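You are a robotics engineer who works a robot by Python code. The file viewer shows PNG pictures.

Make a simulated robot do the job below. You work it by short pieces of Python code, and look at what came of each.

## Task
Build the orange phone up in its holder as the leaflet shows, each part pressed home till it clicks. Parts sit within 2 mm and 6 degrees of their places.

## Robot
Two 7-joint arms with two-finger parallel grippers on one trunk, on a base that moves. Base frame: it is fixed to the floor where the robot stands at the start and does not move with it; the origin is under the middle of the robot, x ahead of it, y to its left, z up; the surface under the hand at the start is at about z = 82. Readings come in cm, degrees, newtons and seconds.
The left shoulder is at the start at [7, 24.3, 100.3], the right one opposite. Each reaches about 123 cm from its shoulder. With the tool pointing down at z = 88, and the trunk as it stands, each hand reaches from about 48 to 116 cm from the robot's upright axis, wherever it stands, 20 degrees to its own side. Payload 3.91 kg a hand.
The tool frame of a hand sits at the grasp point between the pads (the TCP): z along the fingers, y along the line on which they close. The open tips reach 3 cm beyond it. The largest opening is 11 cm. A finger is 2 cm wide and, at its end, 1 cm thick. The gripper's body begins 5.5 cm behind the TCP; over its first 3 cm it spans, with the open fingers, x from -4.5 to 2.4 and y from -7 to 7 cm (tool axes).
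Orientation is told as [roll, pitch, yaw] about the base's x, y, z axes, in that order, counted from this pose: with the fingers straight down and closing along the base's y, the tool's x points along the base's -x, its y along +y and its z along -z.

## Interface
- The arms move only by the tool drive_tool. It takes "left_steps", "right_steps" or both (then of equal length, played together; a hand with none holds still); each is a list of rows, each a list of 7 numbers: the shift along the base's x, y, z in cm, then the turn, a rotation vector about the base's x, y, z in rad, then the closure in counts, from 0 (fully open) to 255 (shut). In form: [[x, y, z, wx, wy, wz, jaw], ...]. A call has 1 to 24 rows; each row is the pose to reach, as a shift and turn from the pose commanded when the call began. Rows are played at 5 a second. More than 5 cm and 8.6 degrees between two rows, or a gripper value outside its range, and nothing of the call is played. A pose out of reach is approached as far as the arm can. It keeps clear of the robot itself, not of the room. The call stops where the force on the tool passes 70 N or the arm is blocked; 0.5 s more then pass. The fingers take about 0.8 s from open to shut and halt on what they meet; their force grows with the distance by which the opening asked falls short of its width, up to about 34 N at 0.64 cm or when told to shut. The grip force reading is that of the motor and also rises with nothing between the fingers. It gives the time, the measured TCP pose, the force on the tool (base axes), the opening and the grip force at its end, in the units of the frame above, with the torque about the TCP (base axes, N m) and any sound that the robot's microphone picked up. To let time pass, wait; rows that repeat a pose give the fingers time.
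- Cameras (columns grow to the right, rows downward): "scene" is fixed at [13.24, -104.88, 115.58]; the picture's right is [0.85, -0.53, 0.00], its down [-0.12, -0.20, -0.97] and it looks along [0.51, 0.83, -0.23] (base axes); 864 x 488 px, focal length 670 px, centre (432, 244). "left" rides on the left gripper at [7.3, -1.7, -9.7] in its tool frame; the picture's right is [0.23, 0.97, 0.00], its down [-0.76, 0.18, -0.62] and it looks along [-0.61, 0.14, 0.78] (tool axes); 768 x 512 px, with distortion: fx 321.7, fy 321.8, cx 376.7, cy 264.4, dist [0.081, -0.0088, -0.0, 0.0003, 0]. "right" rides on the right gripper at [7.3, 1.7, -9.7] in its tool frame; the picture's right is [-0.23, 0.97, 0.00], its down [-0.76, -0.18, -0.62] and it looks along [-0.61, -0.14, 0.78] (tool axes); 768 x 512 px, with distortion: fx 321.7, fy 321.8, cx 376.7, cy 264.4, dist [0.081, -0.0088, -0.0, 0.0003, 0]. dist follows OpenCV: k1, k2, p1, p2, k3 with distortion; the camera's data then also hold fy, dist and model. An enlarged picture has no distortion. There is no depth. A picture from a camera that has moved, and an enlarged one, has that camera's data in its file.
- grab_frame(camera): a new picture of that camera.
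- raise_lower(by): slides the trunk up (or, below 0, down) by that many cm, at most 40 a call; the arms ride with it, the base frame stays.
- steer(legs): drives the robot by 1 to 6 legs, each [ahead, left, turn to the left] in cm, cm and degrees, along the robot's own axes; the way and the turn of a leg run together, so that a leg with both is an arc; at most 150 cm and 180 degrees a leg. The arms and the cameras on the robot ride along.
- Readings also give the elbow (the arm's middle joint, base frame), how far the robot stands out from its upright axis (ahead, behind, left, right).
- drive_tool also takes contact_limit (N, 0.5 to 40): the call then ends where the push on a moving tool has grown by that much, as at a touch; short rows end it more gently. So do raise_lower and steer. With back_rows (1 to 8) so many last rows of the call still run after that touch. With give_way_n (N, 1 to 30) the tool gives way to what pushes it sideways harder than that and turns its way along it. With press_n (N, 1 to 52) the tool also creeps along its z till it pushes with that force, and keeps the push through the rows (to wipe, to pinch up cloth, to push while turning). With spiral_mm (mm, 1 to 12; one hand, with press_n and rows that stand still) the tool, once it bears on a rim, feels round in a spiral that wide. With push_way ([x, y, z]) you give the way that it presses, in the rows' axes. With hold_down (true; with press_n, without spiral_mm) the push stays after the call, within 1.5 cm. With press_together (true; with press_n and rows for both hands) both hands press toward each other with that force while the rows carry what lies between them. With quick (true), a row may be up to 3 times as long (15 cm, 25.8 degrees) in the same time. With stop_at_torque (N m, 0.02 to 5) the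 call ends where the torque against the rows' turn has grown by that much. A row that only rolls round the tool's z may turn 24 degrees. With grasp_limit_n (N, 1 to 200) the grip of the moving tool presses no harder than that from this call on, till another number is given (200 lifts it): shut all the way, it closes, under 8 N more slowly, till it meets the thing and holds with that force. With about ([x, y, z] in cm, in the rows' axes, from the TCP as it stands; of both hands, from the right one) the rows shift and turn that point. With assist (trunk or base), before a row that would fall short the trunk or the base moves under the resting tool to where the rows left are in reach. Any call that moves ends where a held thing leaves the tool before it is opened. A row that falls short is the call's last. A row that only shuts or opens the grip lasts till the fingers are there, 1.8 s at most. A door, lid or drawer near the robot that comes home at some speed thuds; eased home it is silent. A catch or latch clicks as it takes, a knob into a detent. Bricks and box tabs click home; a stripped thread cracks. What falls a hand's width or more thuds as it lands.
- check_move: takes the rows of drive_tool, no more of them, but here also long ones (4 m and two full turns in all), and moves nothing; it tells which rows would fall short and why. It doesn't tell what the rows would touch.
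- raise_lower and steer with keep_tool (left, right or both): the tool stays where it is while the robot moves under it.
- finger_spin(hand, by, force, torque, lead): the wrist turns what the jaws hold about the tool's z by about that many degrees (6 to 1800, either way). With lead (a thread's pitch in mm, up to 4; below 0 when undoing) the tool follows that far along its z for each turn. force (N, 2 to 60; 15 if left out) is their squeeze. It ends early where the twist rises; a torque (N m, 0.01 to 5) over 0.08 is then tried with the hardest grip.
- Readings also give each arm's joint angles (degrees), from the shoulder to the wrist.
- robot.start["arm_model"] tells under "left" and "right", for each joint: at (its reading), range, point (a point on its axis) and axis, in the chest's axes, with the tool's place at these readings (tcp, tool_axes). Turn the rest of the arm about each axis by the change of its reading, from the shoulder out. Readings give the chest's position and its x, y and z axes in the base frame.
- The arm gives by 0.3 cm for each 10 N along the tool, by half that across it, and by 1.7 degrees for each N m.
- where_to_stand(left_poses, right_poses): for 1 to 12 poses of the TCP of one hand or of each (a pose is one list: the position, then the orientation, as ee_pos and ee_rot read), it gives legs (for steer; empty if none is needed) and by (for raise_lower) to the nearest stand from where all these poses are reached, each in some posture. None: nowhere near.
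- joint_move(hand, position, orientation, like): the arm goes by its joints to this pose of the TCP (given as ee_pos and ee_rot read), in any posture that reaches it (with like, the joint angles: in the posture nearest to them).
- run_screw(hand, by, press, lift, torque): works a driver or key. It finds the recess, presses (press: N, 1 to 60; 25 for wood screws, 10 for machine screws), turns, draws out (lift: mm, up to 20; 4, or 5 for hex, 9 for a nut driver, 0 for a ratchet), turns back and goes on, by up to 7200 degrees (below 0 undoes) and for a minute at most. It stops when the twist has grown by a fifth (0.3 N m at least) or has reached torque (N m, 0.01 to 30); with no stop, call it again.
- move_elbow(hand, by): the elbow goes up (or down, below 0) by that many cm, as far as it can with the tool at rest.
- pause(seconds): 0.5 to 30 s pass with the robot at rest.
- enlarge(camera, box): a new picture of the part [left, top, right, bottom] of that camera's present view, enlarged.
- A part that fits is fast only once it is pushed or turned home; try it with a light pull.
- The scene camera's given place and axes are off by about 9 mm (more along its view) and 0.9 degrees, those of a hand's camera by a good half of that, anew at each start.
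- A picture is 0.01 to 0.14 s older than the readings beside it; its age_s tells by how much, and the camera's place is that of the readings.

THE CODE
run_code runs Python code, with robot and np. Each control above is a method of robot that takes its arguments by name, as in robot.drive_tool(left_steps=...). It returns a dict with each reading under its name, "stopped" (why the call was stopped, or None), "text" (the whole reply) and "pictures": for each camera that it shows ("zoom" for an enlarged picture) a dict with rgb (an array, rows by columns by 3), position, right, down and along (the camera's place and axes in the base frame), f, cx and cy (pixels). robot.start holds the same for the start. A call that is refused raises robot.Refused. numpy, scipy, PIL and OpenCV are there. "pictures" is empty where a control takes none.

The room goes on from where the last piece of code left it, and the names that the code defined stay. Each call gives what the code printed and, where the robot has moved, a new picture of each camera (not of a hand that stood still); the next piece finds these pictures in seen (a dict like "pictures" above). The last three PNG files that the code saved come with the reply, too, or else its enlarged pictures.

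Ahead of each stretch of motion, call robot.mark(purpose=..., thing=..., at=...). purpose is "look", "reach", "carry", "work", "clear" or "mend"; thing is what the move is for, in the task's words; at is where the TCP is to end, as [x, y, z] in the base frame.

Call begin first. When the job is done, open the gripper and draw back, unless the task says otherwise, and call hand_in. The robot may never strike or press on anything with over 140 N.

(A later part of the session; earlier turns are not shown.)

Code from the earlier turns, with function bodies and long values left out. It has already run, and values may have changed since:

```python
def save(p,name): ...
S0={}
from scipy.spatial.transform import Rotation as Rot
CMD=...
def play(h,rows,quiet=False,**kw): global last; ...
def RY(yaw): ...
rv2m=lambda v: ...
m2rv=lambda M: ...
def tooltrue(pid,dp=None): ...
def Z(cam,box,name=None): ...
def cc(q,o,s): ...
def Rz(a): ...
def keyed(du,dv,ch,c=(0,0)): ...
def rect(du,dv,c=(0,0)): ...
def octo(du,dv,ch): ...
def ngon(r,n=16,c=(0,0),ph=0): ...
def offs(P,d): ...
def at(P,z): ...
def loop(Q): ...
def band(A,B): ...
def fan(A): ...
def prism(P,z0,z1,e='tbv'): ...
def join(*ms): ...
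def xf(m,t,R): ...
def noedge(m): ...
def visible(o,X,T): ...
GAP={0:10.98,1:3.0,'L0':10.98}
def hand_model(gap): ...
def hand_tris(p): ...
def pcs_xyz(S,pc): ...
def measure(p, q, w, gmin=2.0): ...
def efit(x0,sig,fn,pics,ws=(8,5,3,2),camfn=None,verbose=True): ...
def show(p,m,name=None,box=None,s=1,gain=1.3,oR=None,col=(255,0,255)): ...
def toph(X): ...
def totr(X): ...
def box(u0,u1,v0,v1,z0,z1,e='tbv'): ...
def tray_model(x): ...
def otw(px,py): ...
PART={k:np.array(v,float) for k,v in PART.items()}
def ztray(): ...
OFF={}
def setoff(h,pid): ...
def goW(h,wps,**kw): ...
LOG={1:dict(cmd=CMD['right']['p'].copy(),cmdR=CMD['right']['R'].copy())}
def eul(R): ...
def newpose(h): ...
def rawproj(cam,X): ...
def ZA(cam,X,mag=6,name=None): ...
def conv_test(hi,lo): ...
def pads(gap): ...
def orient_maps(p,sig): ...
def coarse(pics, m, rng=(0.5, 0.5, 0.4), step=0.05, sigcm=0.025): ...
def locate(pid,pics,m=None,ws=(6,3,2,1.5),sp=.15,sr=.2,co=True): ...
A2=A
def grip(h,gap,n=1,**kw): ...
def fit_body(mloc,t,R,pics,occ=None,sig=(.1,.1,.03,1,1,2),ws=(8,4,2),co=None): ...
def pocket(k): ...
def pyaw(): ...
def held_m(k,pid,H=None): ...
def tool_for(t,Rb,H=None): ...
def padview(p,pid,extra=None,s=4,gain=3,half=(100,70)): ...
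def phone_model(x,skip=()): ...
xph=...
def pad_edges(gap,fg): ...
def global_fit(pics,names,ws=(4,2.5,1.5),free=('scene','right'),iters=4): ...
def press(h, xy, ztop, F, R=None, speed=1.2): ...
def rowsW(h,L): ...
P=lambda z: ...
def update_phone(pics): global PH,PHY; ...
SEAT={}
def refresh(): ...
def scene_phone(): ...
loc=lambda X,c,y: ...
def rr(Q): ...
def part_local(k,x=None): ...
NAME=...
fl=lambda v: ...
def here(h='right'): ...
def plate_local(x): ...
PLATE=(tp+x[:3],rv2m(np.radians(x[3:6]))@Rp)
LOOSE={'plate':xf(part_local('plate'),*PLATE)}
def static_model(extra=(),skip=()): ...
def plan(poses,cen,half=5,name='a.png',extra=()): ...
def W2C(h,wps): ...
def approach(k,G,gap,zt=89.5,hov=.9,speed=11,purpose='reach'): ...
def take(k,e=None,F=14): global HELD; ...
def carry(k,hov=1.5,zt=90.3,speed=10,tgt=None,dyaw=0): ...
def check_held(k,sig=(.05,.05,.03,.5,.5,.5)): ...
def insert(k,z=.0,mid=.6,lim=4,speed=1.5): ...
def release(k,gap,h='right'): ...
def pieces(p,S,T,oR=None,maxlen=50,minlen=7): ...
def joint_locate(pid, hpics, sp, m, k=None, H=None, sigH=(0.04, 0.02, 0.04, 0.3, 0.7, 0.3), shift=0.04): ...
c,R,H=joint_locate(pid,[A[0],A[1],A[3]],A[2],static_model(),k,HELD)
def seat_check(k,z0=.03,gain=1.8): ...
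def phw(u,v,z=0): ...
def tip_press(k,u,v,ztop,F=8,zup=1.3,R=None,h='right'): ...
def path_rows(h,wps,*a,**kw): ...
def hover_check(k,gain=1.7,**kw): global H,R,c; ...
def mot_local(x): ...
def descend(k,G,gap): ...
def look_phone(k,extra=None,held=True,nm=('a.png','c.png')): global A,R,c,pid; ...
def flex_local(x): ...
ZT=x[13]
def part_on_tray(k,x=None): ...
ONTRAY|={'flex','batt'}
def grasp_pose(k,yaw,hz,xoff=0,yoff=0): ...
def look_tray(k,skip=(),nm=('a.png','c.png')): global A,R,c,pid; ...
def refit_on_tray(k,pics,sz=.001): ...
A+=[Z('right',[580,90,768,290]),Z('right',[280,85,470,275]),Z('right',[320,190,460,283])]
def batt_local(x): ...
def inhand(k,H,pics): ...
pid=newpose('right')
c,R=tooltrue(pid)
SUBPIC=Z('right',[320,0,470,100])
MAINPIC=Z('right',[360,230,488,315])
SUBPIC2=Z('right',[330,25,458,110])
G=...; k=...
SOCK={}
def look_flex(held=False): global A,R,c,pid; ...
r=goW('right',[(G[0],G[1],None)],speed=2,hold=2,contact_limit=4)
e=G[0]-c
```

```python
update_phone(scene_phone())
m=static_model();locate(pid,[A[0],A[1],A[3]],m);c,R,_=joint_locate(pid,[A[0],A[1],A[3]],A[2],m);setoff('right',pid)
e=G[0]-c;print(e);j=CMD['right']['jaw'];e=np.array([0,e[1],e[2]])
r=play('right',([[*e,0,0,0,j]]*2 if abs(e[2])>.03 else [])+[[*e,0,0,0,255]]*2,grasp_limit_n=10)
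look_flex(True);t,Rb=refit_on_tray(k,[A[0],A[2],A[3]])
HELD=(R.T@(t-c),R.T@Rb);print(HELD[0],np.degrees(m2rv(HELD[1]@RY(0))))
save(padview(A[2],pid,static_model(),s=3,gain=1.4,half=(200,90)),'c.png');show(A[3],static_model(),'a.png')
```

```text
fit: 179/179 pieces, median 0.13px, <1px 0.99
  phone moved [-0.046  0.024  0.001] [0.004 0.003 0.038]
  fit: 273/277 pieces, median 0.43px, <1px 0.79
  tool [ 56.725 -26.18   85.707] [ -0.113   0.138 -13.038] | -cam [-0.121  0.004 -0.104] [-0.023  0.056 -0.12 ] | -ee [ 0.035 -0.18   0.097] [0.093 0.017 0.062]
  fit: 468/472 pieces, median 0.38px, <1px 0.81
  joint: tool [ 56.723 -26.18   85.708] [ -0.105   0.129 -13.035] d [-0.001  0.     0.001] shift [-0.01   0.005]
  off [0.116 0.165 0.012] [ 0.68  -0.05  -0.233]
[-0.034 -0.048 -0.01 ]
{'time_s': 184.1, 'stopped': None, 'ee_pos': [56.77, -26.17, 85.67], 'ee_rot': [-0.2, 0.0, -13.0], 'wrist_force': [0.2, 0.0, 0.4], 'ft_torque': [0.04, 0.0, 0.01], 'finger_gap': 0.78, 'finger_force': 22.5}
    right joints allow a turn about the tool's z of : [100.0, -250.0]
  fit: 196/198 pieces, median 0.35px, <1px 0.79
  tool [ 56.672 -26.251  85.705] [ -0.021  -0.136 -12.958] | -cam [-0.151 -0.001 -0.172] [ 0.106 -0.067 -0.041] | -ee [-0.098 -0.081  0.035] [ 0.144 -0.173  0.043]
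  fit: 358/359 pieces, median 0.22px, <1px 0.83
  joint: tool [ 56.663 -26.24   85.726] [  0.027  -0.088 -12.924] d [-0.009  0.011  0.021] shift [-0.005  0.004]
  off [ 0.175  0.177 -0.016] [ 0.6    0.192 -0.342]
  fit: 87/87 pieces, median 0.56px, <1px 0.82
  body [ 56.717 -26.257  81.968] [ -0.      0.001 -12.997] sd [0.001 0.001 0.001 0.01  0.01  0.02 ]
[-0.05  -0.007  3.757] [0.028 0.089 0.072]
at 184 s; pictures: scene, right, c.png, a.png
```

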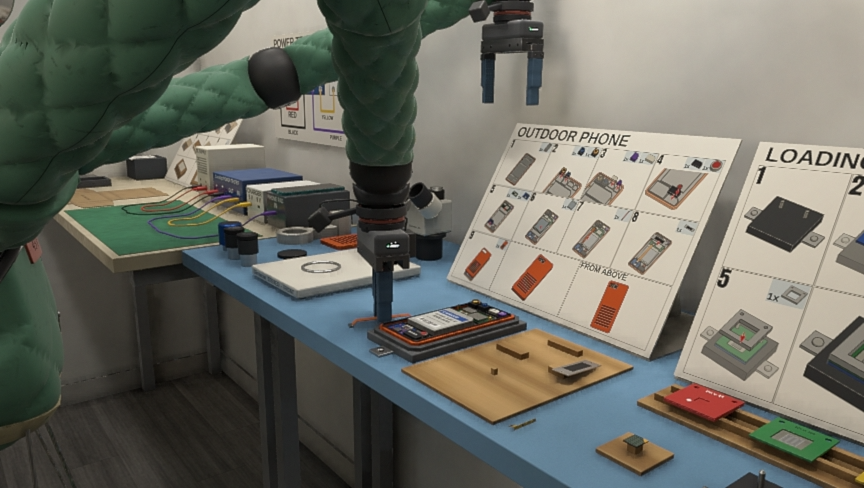

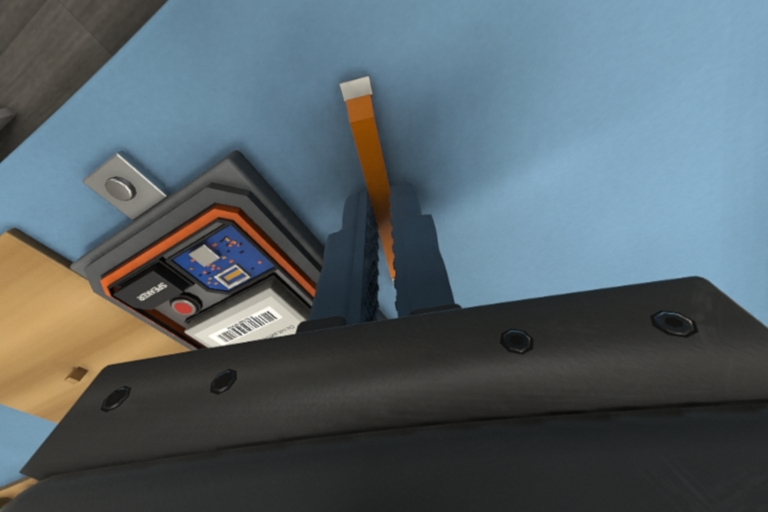

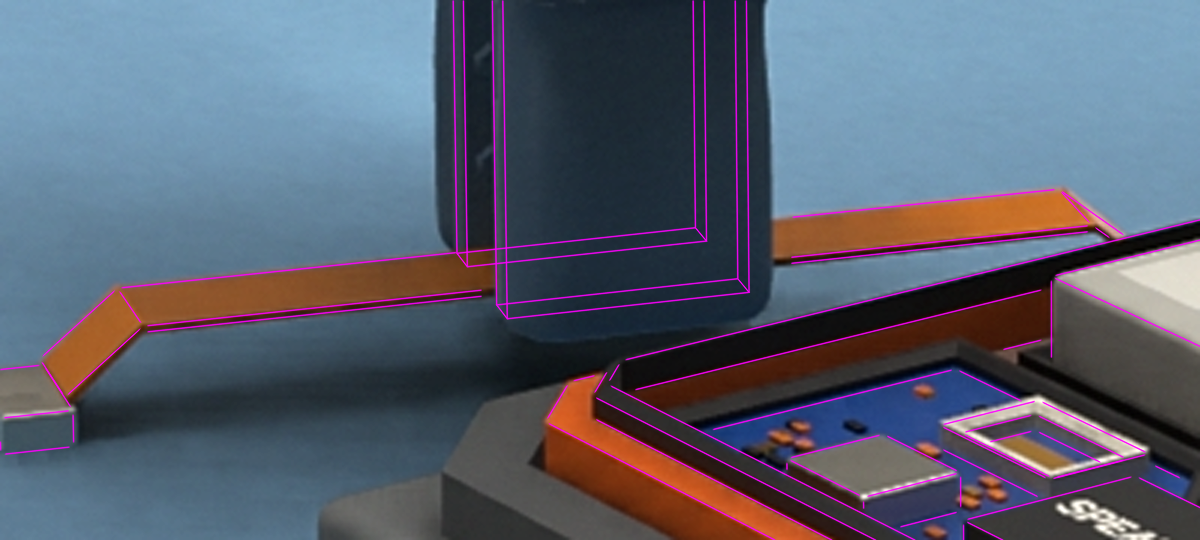

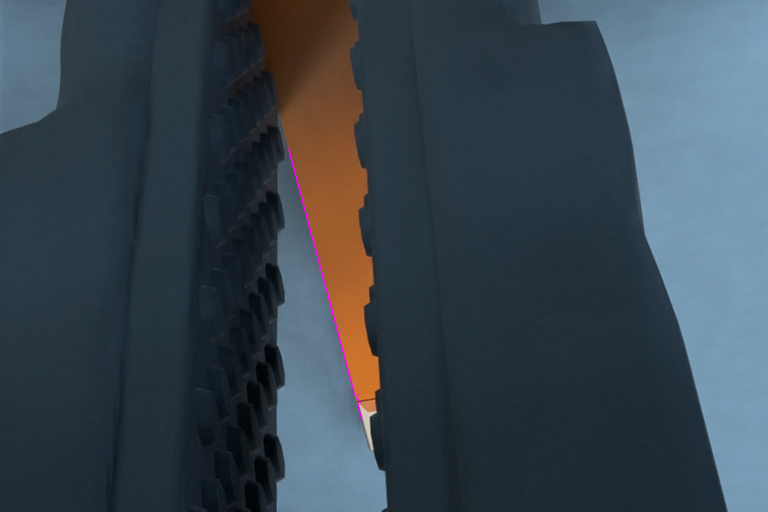

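```python
ONTRAY.discard('flex')
_pocket=pocket
def pocket(k):
    if k=='flex': return phw((SOCK['sub'][0]+SOCK['main'][0])/2,1.39,.12)
    if k=='plate': return phw(xph[56],xph[47],xph[59]+.1)
    if k=='cover': return phw(xph[46],xph[47],xph[51])
    return _pocket(k)
def look_flex2(fit=True,held=True):
    global pid,A,c,R,H
    pid=newpose('right');pk=pocket('flex')
    A=[ZA('right',phw(-5.3,1.39,.7),6),ZA('right',phw(-3,0,.5),2.6),ZA('scene',pk+[0,0,1],6),ZA('right',phw(-6,-1.5,.5),5),ZA('right',phw(-2,1.39,1.2),6)]
    hp=[A[0],A[1],A[3],A[4]]
    if held:
        locate(pid,hp,static_model([noedge(held_m(k,pid))]));c,R,H=joint_locate(pid,hp,A[2],static_model(),k,HELD,sigH=(.05,.03,.05,2,1,.5));setoff('right',pid)
        print('part-pocket',(c+R@H[0]-pk)@Rz(pyaw()),np.degrees(m2rv(Rz(pyaw()).T@R@H[1])));m=static_model([held_m(k,pid,H)])
    else:
        m=static_model([noedge(xf(part_local(k),pk,Rz(pyaw())))]);c,R=locate(pid,hp,m);setoff('right',pid)
        t,Rb=fit_body(part_local(k),pk,Rz(pyaw()),hp+[A[2]]*2,occ=static_model(),sig=(.03,.03,.1,2,2,1),ws=(8,5,3,2));print('seat',(t-pk)@Rz(pyaw()));m=static_model([xf(part_local(k),pk,Rz(pyaw()))])
    show(A[0],m,'a.png',s=1.3);save(padview(A[2],pid,m,s=3,gain=1.5,half=(230,120)),'c.png')
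carry(k,hov=1.3,zt=89.9,speed=7);look_flex2()
```

```text
{'time_s': 187.4, 'stopped': None, 'ee_pos': [60.86, -33.37, 88.67], 'ee_rot': [-0.2, -0.4, 5.5], 'wrist_force': [0.3, -0.3, -0.1], 'ft_torque': [0.02, 0.01, -0.02], 'finger_gap': 0.78, 'finger_force': 22.9}
    left_mean force : [-0.1, -0.15, -0.15]
    right_mean force : [0.3, 0.16, 0.12]
    right joints allow a turn about the tool's z of : [140.0, -220.0]
  fit: 539/552 pieces, median 0.33px, <1px 0.78
  tool [ 60.893 -33.506  88.709] [-0.083 -0.38   5.445] | -cam [-0.18  -0.034  0.019] [ 0.099 -0.024 -0.051] | -ee [ 0.033 -0.136  0.039] [ 0.115  0.031 -0.054]
  fit: 1300/1316 pieces, median 0.35px, <1px 0.85
  joint: tool [ 60.888 -33.505  88.713] [-0.097 -0.447  5.452] d [-0.006  0.001  0.004] shift [-0.005  0.002]
  in hand [-0.043  0.004  3.714] [-0.667  0.053  0.006] sd [0.001 0.005 0.005 0.188 0.056 0.045]
  off [0.17  0.24  0.027] [ 0.691  0.559 -0.201]
part-pocket [ 0.015 -0.06   1.302] [ 0.543 -0.304 -0.143]
at 187 s; pictures: scene, right, a.png, c.png
```

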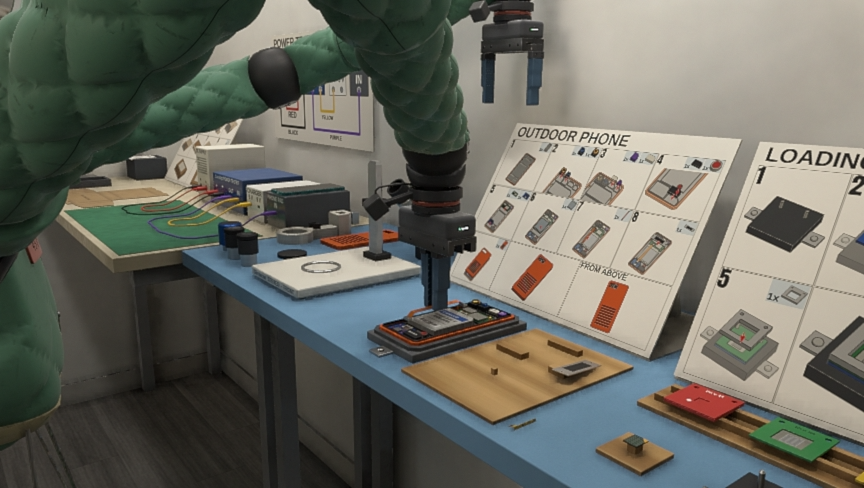

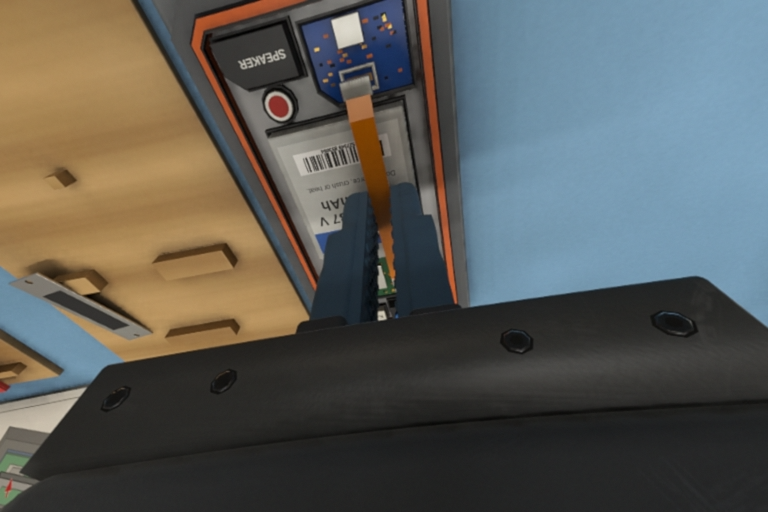

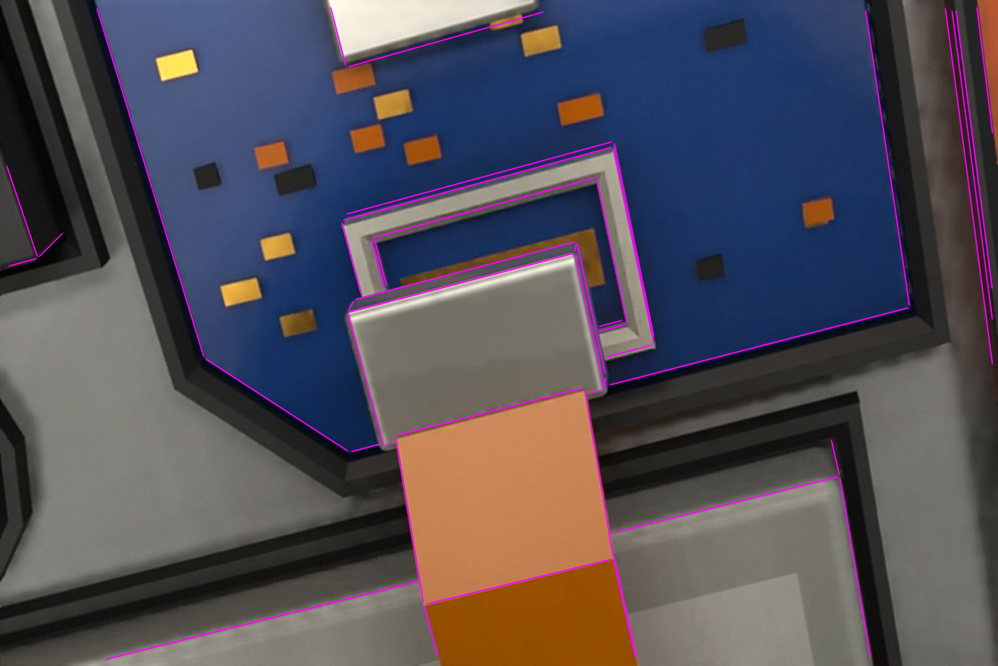

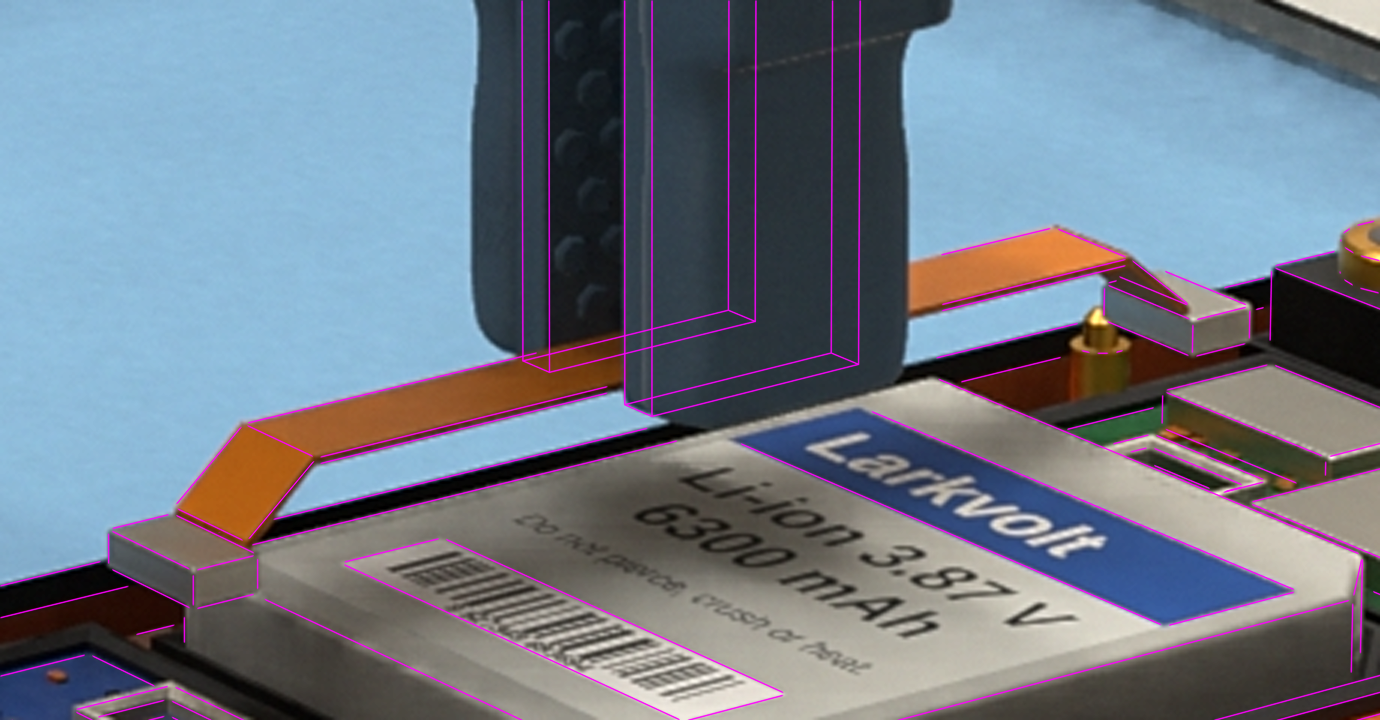

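```python
HELD=(H[0],rv2m(np.radians([.4,0,0]))@H[1])
ct,Rt=tool_for(pocket(k),Rz(pyaw()));print(ct,eul(Rt))
robot.mark(purpose='work',thing=NAME[k],at=fl(ct))
r=goW('right',[(ct+[0,0,.6],Rt,None,2),(ct+[0,0,.03],Rt,None,.8)],hold=2,contact_limit=2.5)
look_flex2()
```

```text
[ 60.885 -33.436  87.411] [-0.24  -0.143  5.598]
{'time_s': 189.5, 'stopped': "stopped in row 8 (right hand): the force on the tool changed by as much as was asked; the commanded pose now lies on the row's line, as far along as the tool got", 'ee_pos': [61.02, -33.26, 87.6], 'ee_rot': [0.1, 0.1, 5.4], 'wrist_force': [0.2, -0.8, 0.3], 'ft_torque': [0.02, -0.07, 0.0], 'finger_gap': 0.78, 'finger_force': 22.7}
    right joints allow a turn about the tool's z of : [140.0, -220.0]
    stopped in row 8 (right hand) : the force on the tool changed by as much as was asked; the commanded pose now lies on the row's line, as far along as the tool got
  fit: 481/492 pieces, median 0.32px, <1px 0.79
  tool [ 60.854 -33.38   87.559] [0.198 0.004 5.485] | -cam [-0.031 -0.116 -0.003] [-0.025 -0.015  0.024] | -ee [-0.166 -0.12  -0.041] [ 0.107 -0.086  0.085]
  fit: 1203/1217 pieces, median 0.34px, <1px 0.84
  joint: tool [ 60.851 -33.38   87.561] [ 0.192 -0.036  5.492] d [-0.003  0.001  0.002] shift [-0.005  0.002]
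  in hand [-0.042  0.003  3.708] [-0.443 -0.02   0.074] sd [0.001 0.005 0.005 0.192 0.057 0.046]
  off [0.169 0.12  0.039] [ 0.272  0.411 -0.095]
part-pocket [-0.036  0.086  0.156] [ 0.874  0.087 -0.178]
at 190 s; pictures: scene, right, a.png, c.png
```

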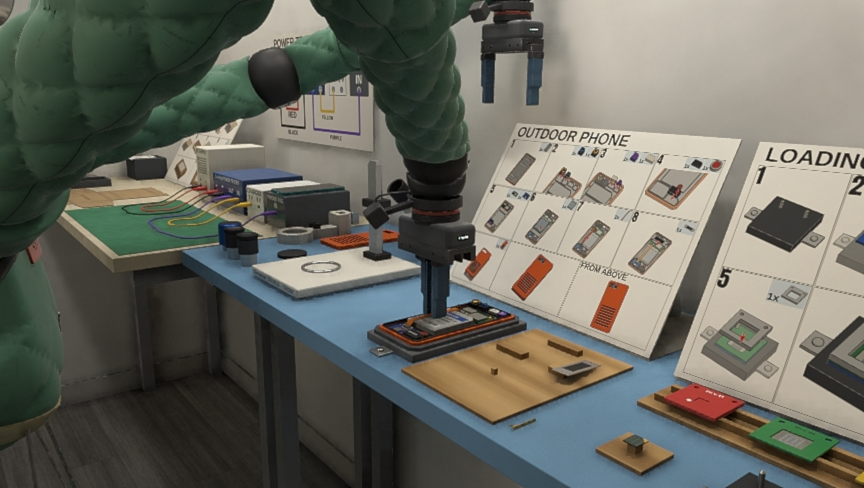

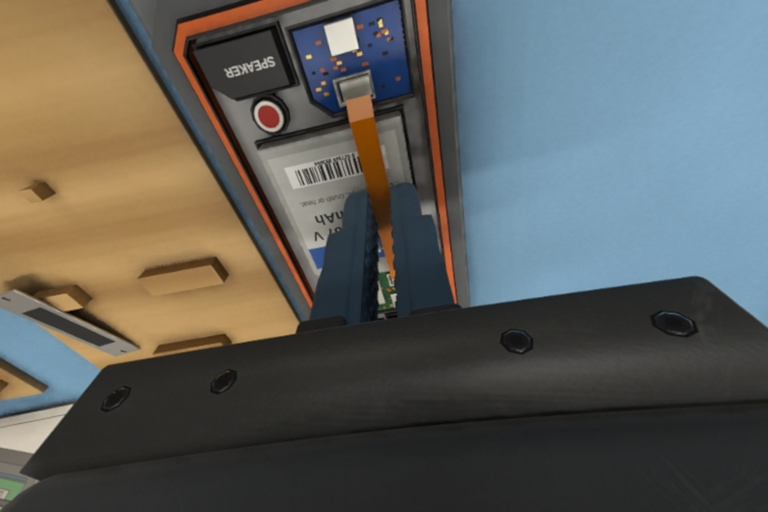

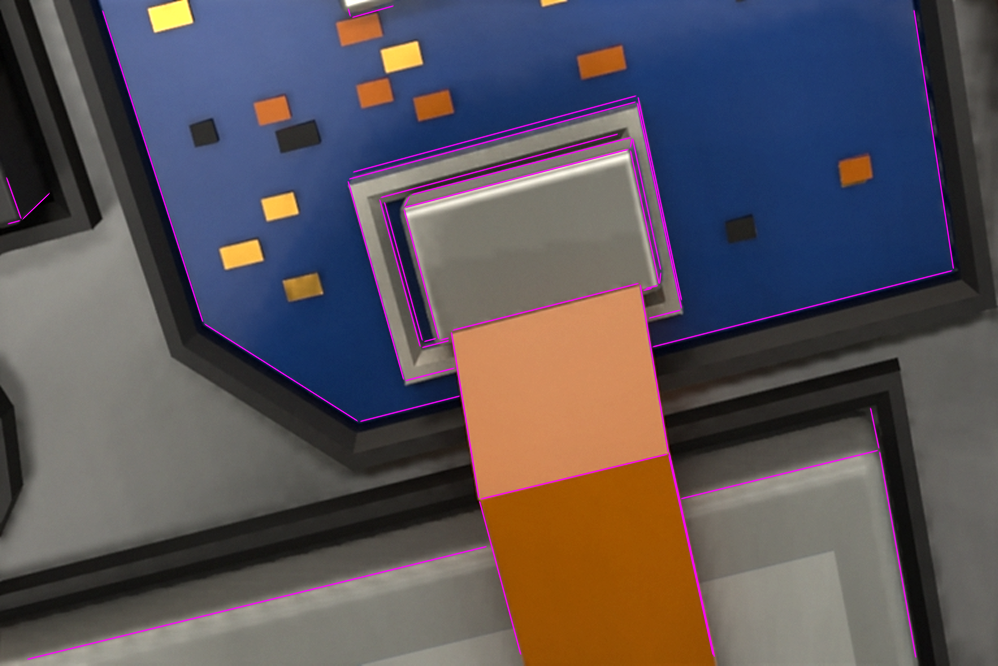

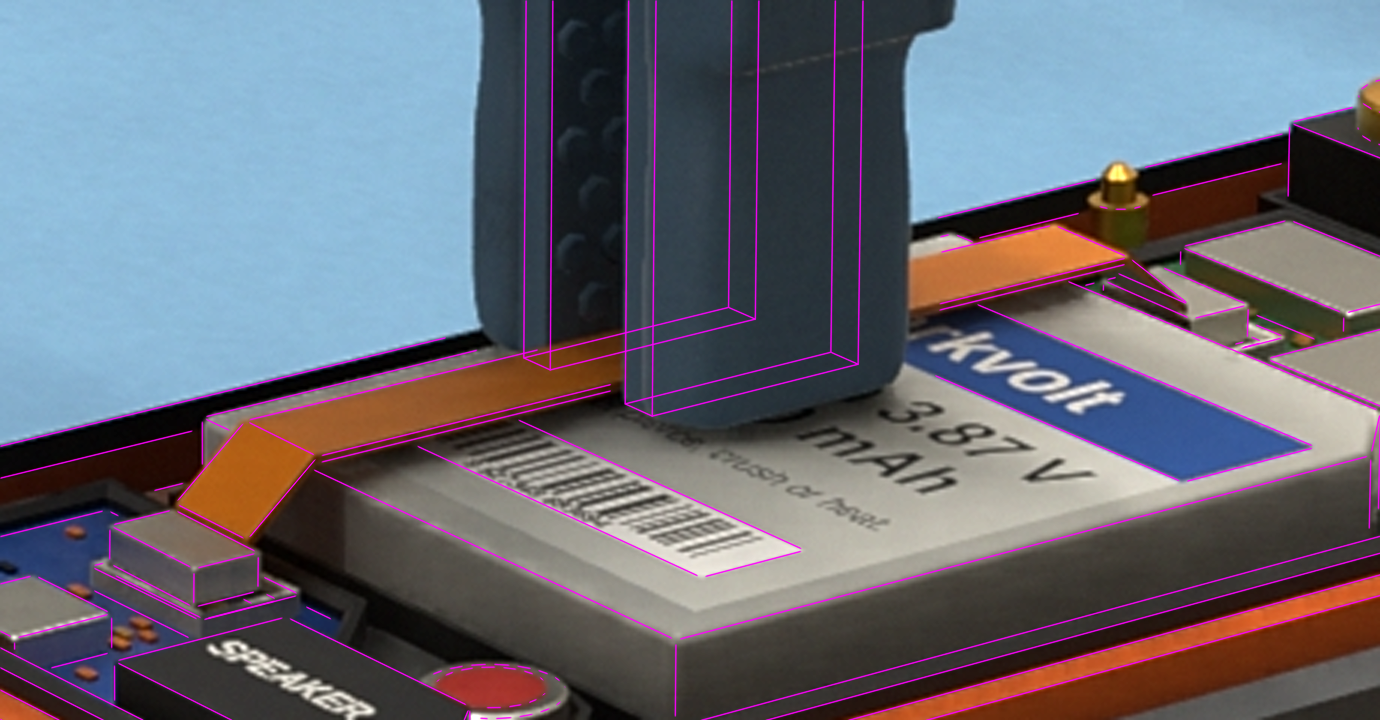

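```python
d=Rz(pyaw())@[.036,-.086,0];w=np.radians(.15)
r=play('right',[[d[0],d[1],z,0,0,w,255] for z in(.01,.01,-.07,-.15,-.22,-.22,-.22)],contact_limit=5)
look_flex2()
```

```text
{'time_s': 191.1, 'stopped': None, 'ee_pos': [61.02, -33.31, 87.51], 'ee_rot': [0.0, 0.1, 5.4], 'wrist_force': [-2.1, -0.6, 3.1], 'ft_torque': [0.0, 0.0, 0.03], 'finger_gap': 0.78, 'finger_force': 23.1}
    left_mean force : [-0.57, 0.08, 0.02]
    right_mean force : [-1.45, -0.81, 3.54]
    right joints allow a turn about the tool's z of : [140.0, -220.0]
  fit: 491/504 pieces, median 0.34px, <1px 0.78
  tool [ 60.923 -33.419  87.501] [0.165 0.061 5.458] | -cam [-0.127 -0.058  0.063] [ 0.101 -0.002 -0.089] | -ee [-0.097 -0.109 -0.009] [ 0.168 -0.023  0.058]
  fit: 1206/1222 pieces, median 0.33px, <1px 0.84
  joint: tool [ 60.919 -33.418  87.503] [0.149 0.008 5.472] d [-0.003  0.002  0.002] shift [-0.004  0.001]
  in hand [-0.043  0.005  3.705] [-0.533 -0.12   0.029] sd [0.001 0.004 0.005 0.186 0.059 0.045]
  off [ 0.145  0.076 -0.123] [0.319 0.372 0.075]
part-pocket [0.026 0.041 0.101] [ 0.921  0.031 -0.153]
at 191 s; pictures: scene, a.png, c.png
```

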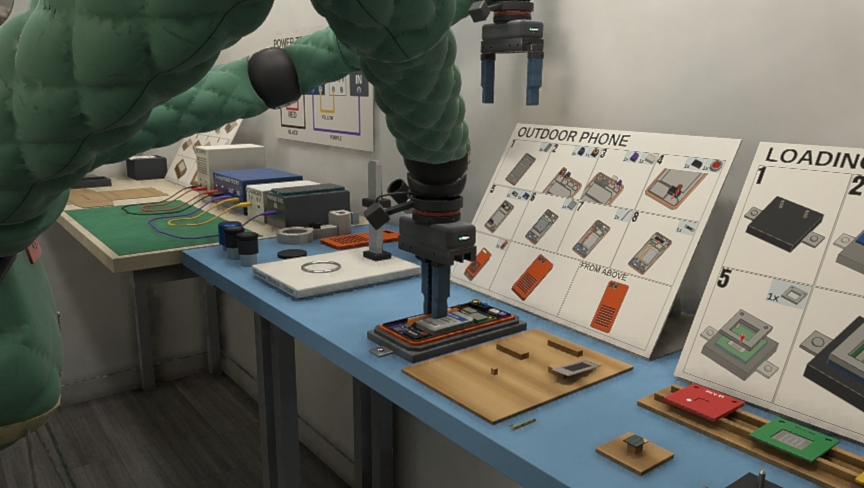

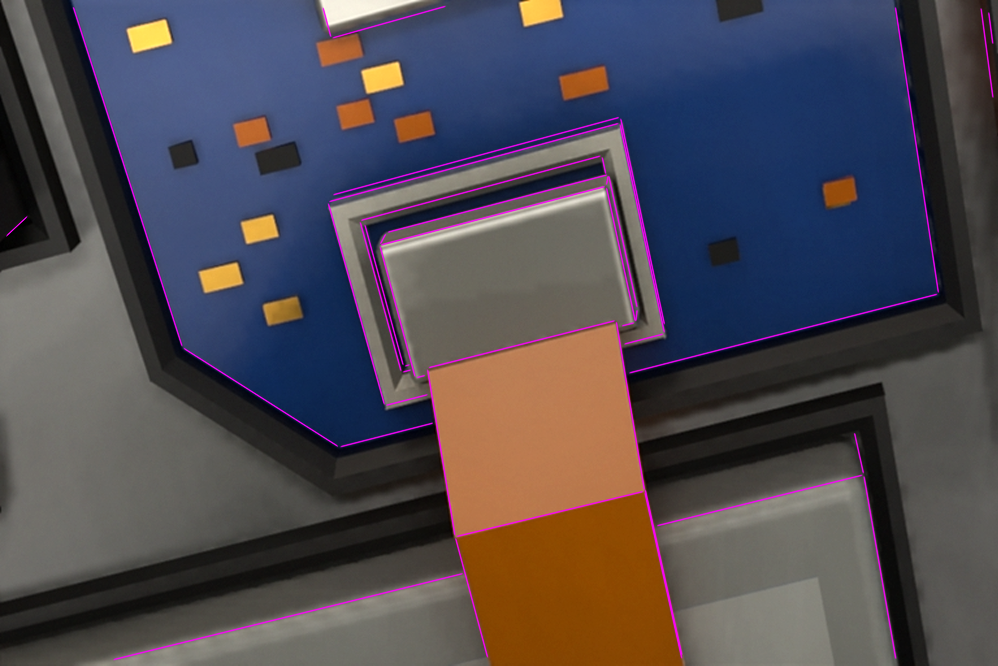

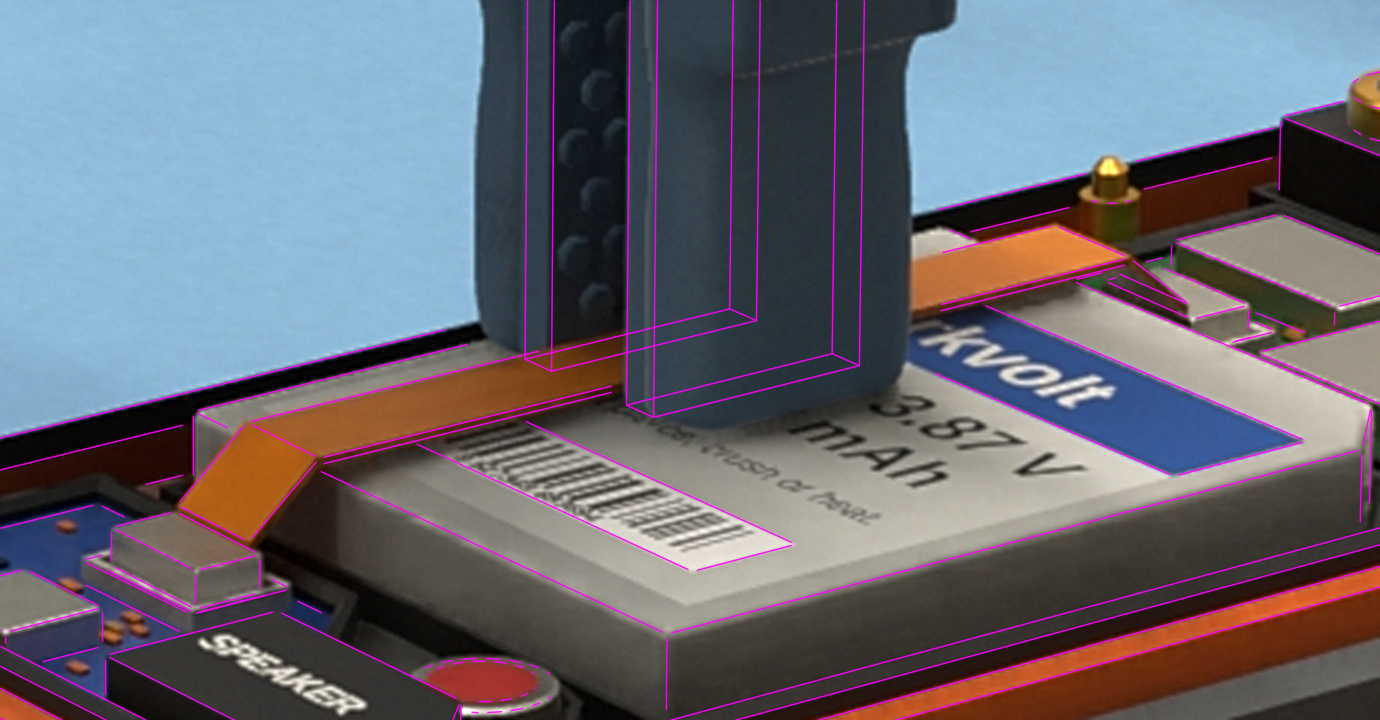

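```python
r=release(k,1.4)
OFF['right']=(np.array([.13,.09,.02]),OFF['right'][1])
r=tip_press(k,-.89,1.39,1.02,zup=1.6,F=9)
look_flex2(held=False);print('tip',toph(c)-[0,0,3+xph[61]])
```

```text
{'time_s': 191.8, 'stopped': None, 'ee_pos': [61.03, -33.3, 87.51], 'ee_rot': [0.0, 0.1, 5.4], 'wrist_force': [-1.4, 1.2, 5.2], 'ft_torque': [-0.02, 0.01, 0.0], 'finger_gap': 1.39, 'finger_force': 0.0}
    right joints allow a turn about the tool's z of : [140.0, -220.0]
{'time_s': 193.1, 'stopped': None, 'ee_pos': [61.16, -33.28, 87.97], 'ee_rot': [-0.1, 0.0, 5.4], 'wrist_force': [-0.1, 0.2, 0.5], 'ft_torque': [0.0, -0.02, 0.0], 'finger_gap': 0.0, 'finger_force': 9.5}
    left_mean force : [-0.36, -0.16, 0.11]
    right_mean force : [0.07, -0.11, 0.14]
    right joints allow a turn about the tool's z of : [140.0, -220.0]
{'time_s': 194.7, 'stopped': None, 'ee_pos': [61.12, -33.3, 87.6], 'ee_rot': [-0.1, -0.2, 5.4], 'wrist_force': [1.4, -1.4, 10.0], 'ft_torque': [-0.01, -0.04, 0.01], 'finger_gap': 0.0, 'finger_force': 9.6}
    left_mean force : [-0.23, -0.06, -0.09]
    right_mean force : [1.08, -1.39, 9.56]
    right joints allow a turn about the tool's z of : [140.0, -220.0]
    heard : snap
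  fit: 520/532 pieces, median 0.30px, <1px 0.77
  tool [ 60.96  -33.399  87.602] [-0.126 -0.394  5.508] | -cam [-0.18  -0.059  0.   ] [-0.086 -0.008 -0.049] | -ee [-0.16  -0.099  0.002] [-0.008 -0.196  0.108]
  off [ 0.109  0.047 -0.309] [0.554 0.799 0.041]
  fit: 141/141 pieces, median 0.46px, <1px 0.79
  body [ 60.948 -33.446  83.68 ] [ 0.175 -0.346  5.584] sd [0.002 0.005 0.003 0.225 0.06  0.054]
seat [ 0.009 -0.005 -0.017]
tip [-0.865  1.43   1.025]
at 195 s; pictures: scene, right, a.png, c.png
```

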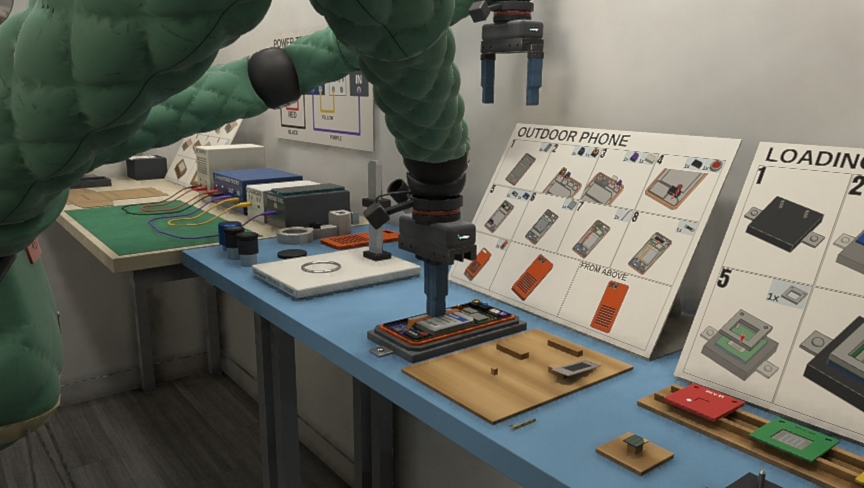

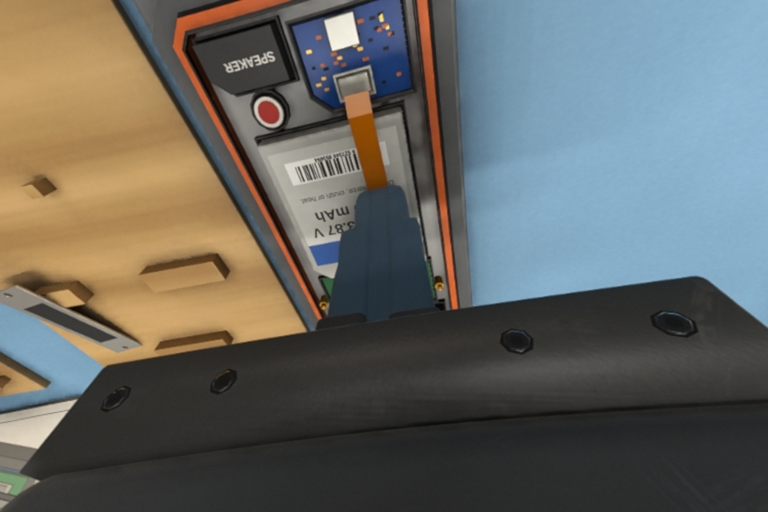

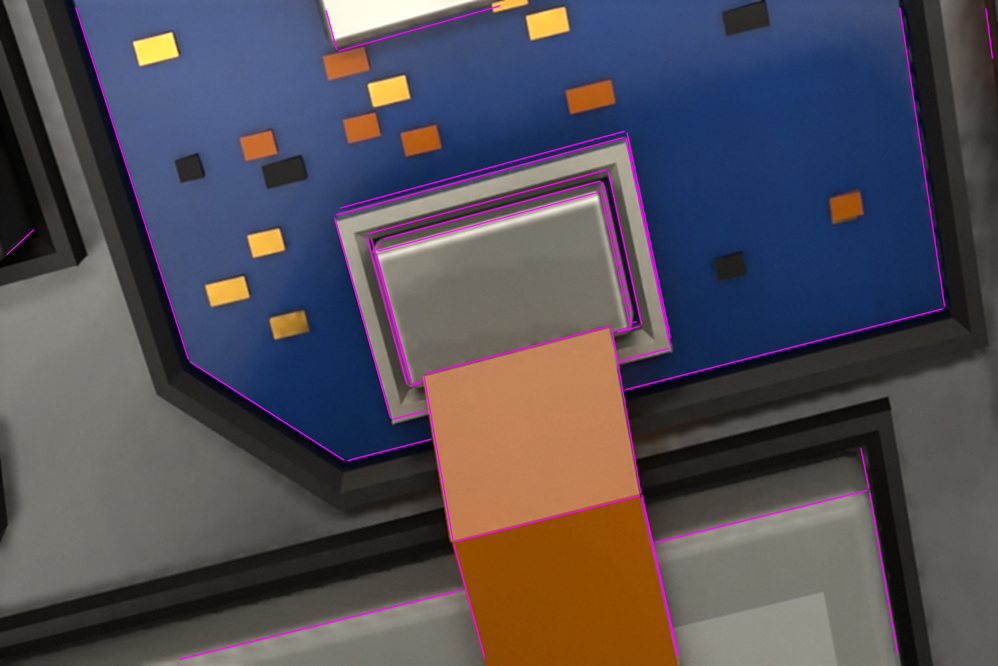

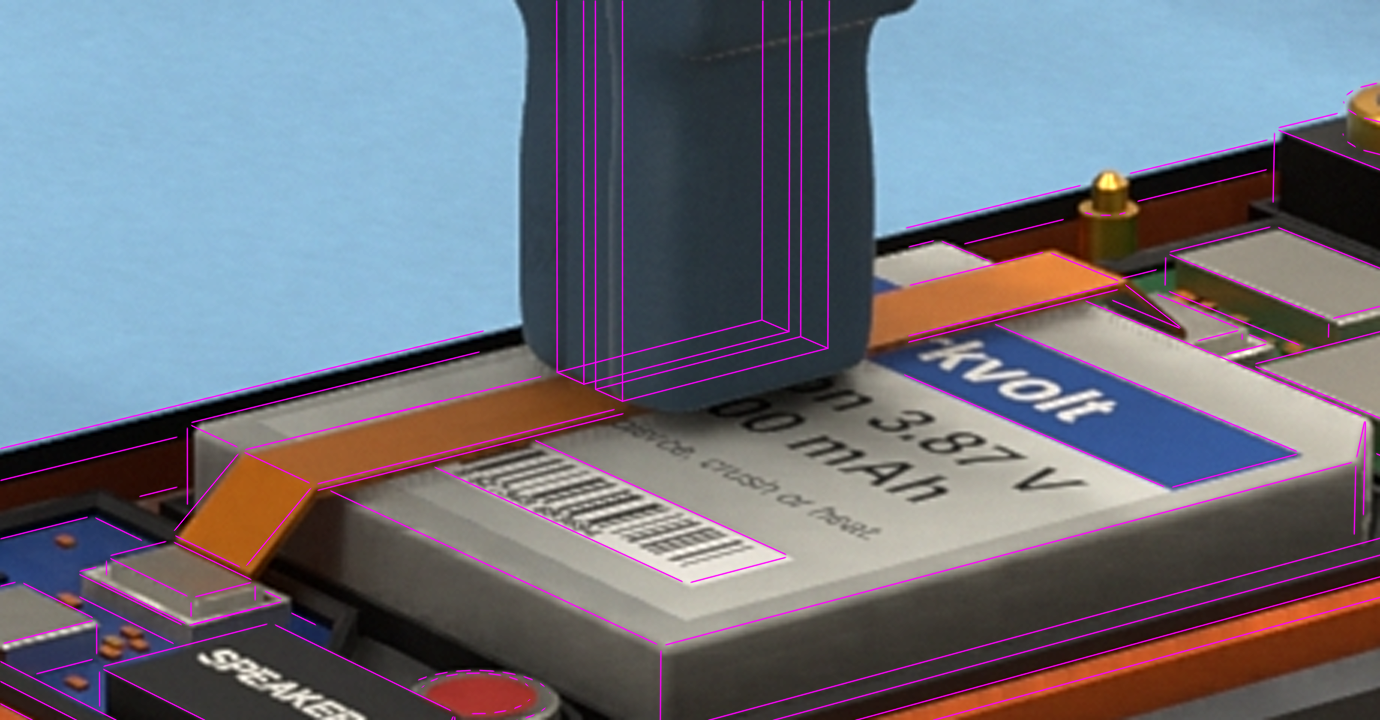

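```python
SEAT['flex']=.0;refresh();update_phone(scene_phone())
OFF['right']=(np.array([.12,.02,.03]),OFF['right'][1])
k='plate'
def refit_plate(pics,shape=.03,dz=0):
    global PLATE
    tp,Rp=PLATE[0]+[0,0,dz],PLATE[1];x0=np.r_[np.zeros(6),PART['plate']]
    x,sd=efit(x0,[.1]*3+[1]*3+[shape]*10,lambda x:xf(plate_local(x[6:]),tp+x[:3],rv2m(np.radians(x[3:6]))@Rp),pics,ws=(5,3,1.5))
    PLATE=(tp+x[:3],rv2m(np.radians(x[3:6]))@Rp);PART['plate']=x[6:];LOOSE['plate']=xf(part_local('plate'),*PLATE)
    print(PLATE[0],Rot.from_matrix(PLATE[1]).as_euler('xyz',degrees=True),PART['plate'])
refit_plate([A2[7],A2[5],S0['t1']],dz=-.075)
HP=(np.array([1.15,0,2.86]),RY(-90).T)
G=tool_for(*PLATE,HP);print(G[0],eul(G[1]))
plan([(*G,3.1)],G[0],name='b.png')
n=PLATE[1][:,2]
robot.mark(purpose='reach',thing=NAME[k],at=fl(G[0]));p=here()
r=goW('right',[([p[0],p[1],89.5],None,None,5),(G[0]+3.0*n,G[1],3.1),(G[0]+1.1*n,G[1],3.1,3)],speed=10,wspeed=40,hold=1)
look_tray(k,skip=(k,))
A.append(ZA('right',PLATE[0]+PLATE[1]@[0,2.6,0],6));A.append(ZA('right',PLATE[0]+PLATE[1]@[0,-2.2,0],6))
c,R,_=joint_locate(pid,[A[0],A[1],A[3]],A[2],static_model());setoff('right',pid)
refit_plate([A2[7],S0['t1'],A[0],A[2],A[4],A[5]])
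show(A[4],LOOSE['plate'],'a.png')
```

```text
fit: 168/174 pieces, median 0.16px, <1px 0.95
  phone moved [ 0.003 -0.071  0.017] [0.004 0.003 0.038]
  fit: 137/138 pieces, median 0.09px, <1px 0.93
[ 67.587 -53.671  83.17 ] [  8.572  -1.285 104.264] [ 2.189  7.307  0.112  1.415  4.409 -0.012 -0.025 -0.002  3.328  0.181]
[ 69.116 -53.343  85.826] [ 1.299  8.57  14.458]
{'time_s': 199.3, 'stopped': None, 'ee_pos': [69.39, -53.37, 86.85], 'ee_rot': [1.6, 8.8, 14.7], 'wrist_force': [-0.2, -0.9, 0.4], 'ft_torque': [0.0, -0.01, -0.01], 'finger_gap': 3.1, 'finger_force': 0.1}
    right joints allow a turn about the tool's z of : [180.0, -180.0]
  fit: 115/115 pieces, median 0.25px, <1px 0.96
  tool [ 69.323 -53.338  86.907] [ 1.444  8.908 14.725] | -cam [-0.136 -0.019  0.039] [-0.248  0.198  0.127] | -ee [-0.067  0.032  0.057] [-0.177  0.066  0.049]
  off [0.079 0.031 0.037] [ 0.499  0.436 -0.206]
  fit: 436/437 pieces, median 0.37px, <1px 0.88
  joint: tool [ 69.313 -53.342  86.911] [ 1.436  8.904 14.664] d [-0.009 -0.004  0.004] shift [-0.003  0.011]
  off [0.088 0.035 0.033] [ 0.506  0.441 -0.146]
  fit: 313/314 pieces, median 0.26px, <1px 0.90
[ 67.602 -53.673  83.171] [  8.538  -1.188 104.363] [ 2.184  7.334  0.117  1.407  4.404  0.003 -0.007  0.01   3.344  0.19 ]
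at 199 s; pictures: scene, right, b.png, c.png, a.png
```

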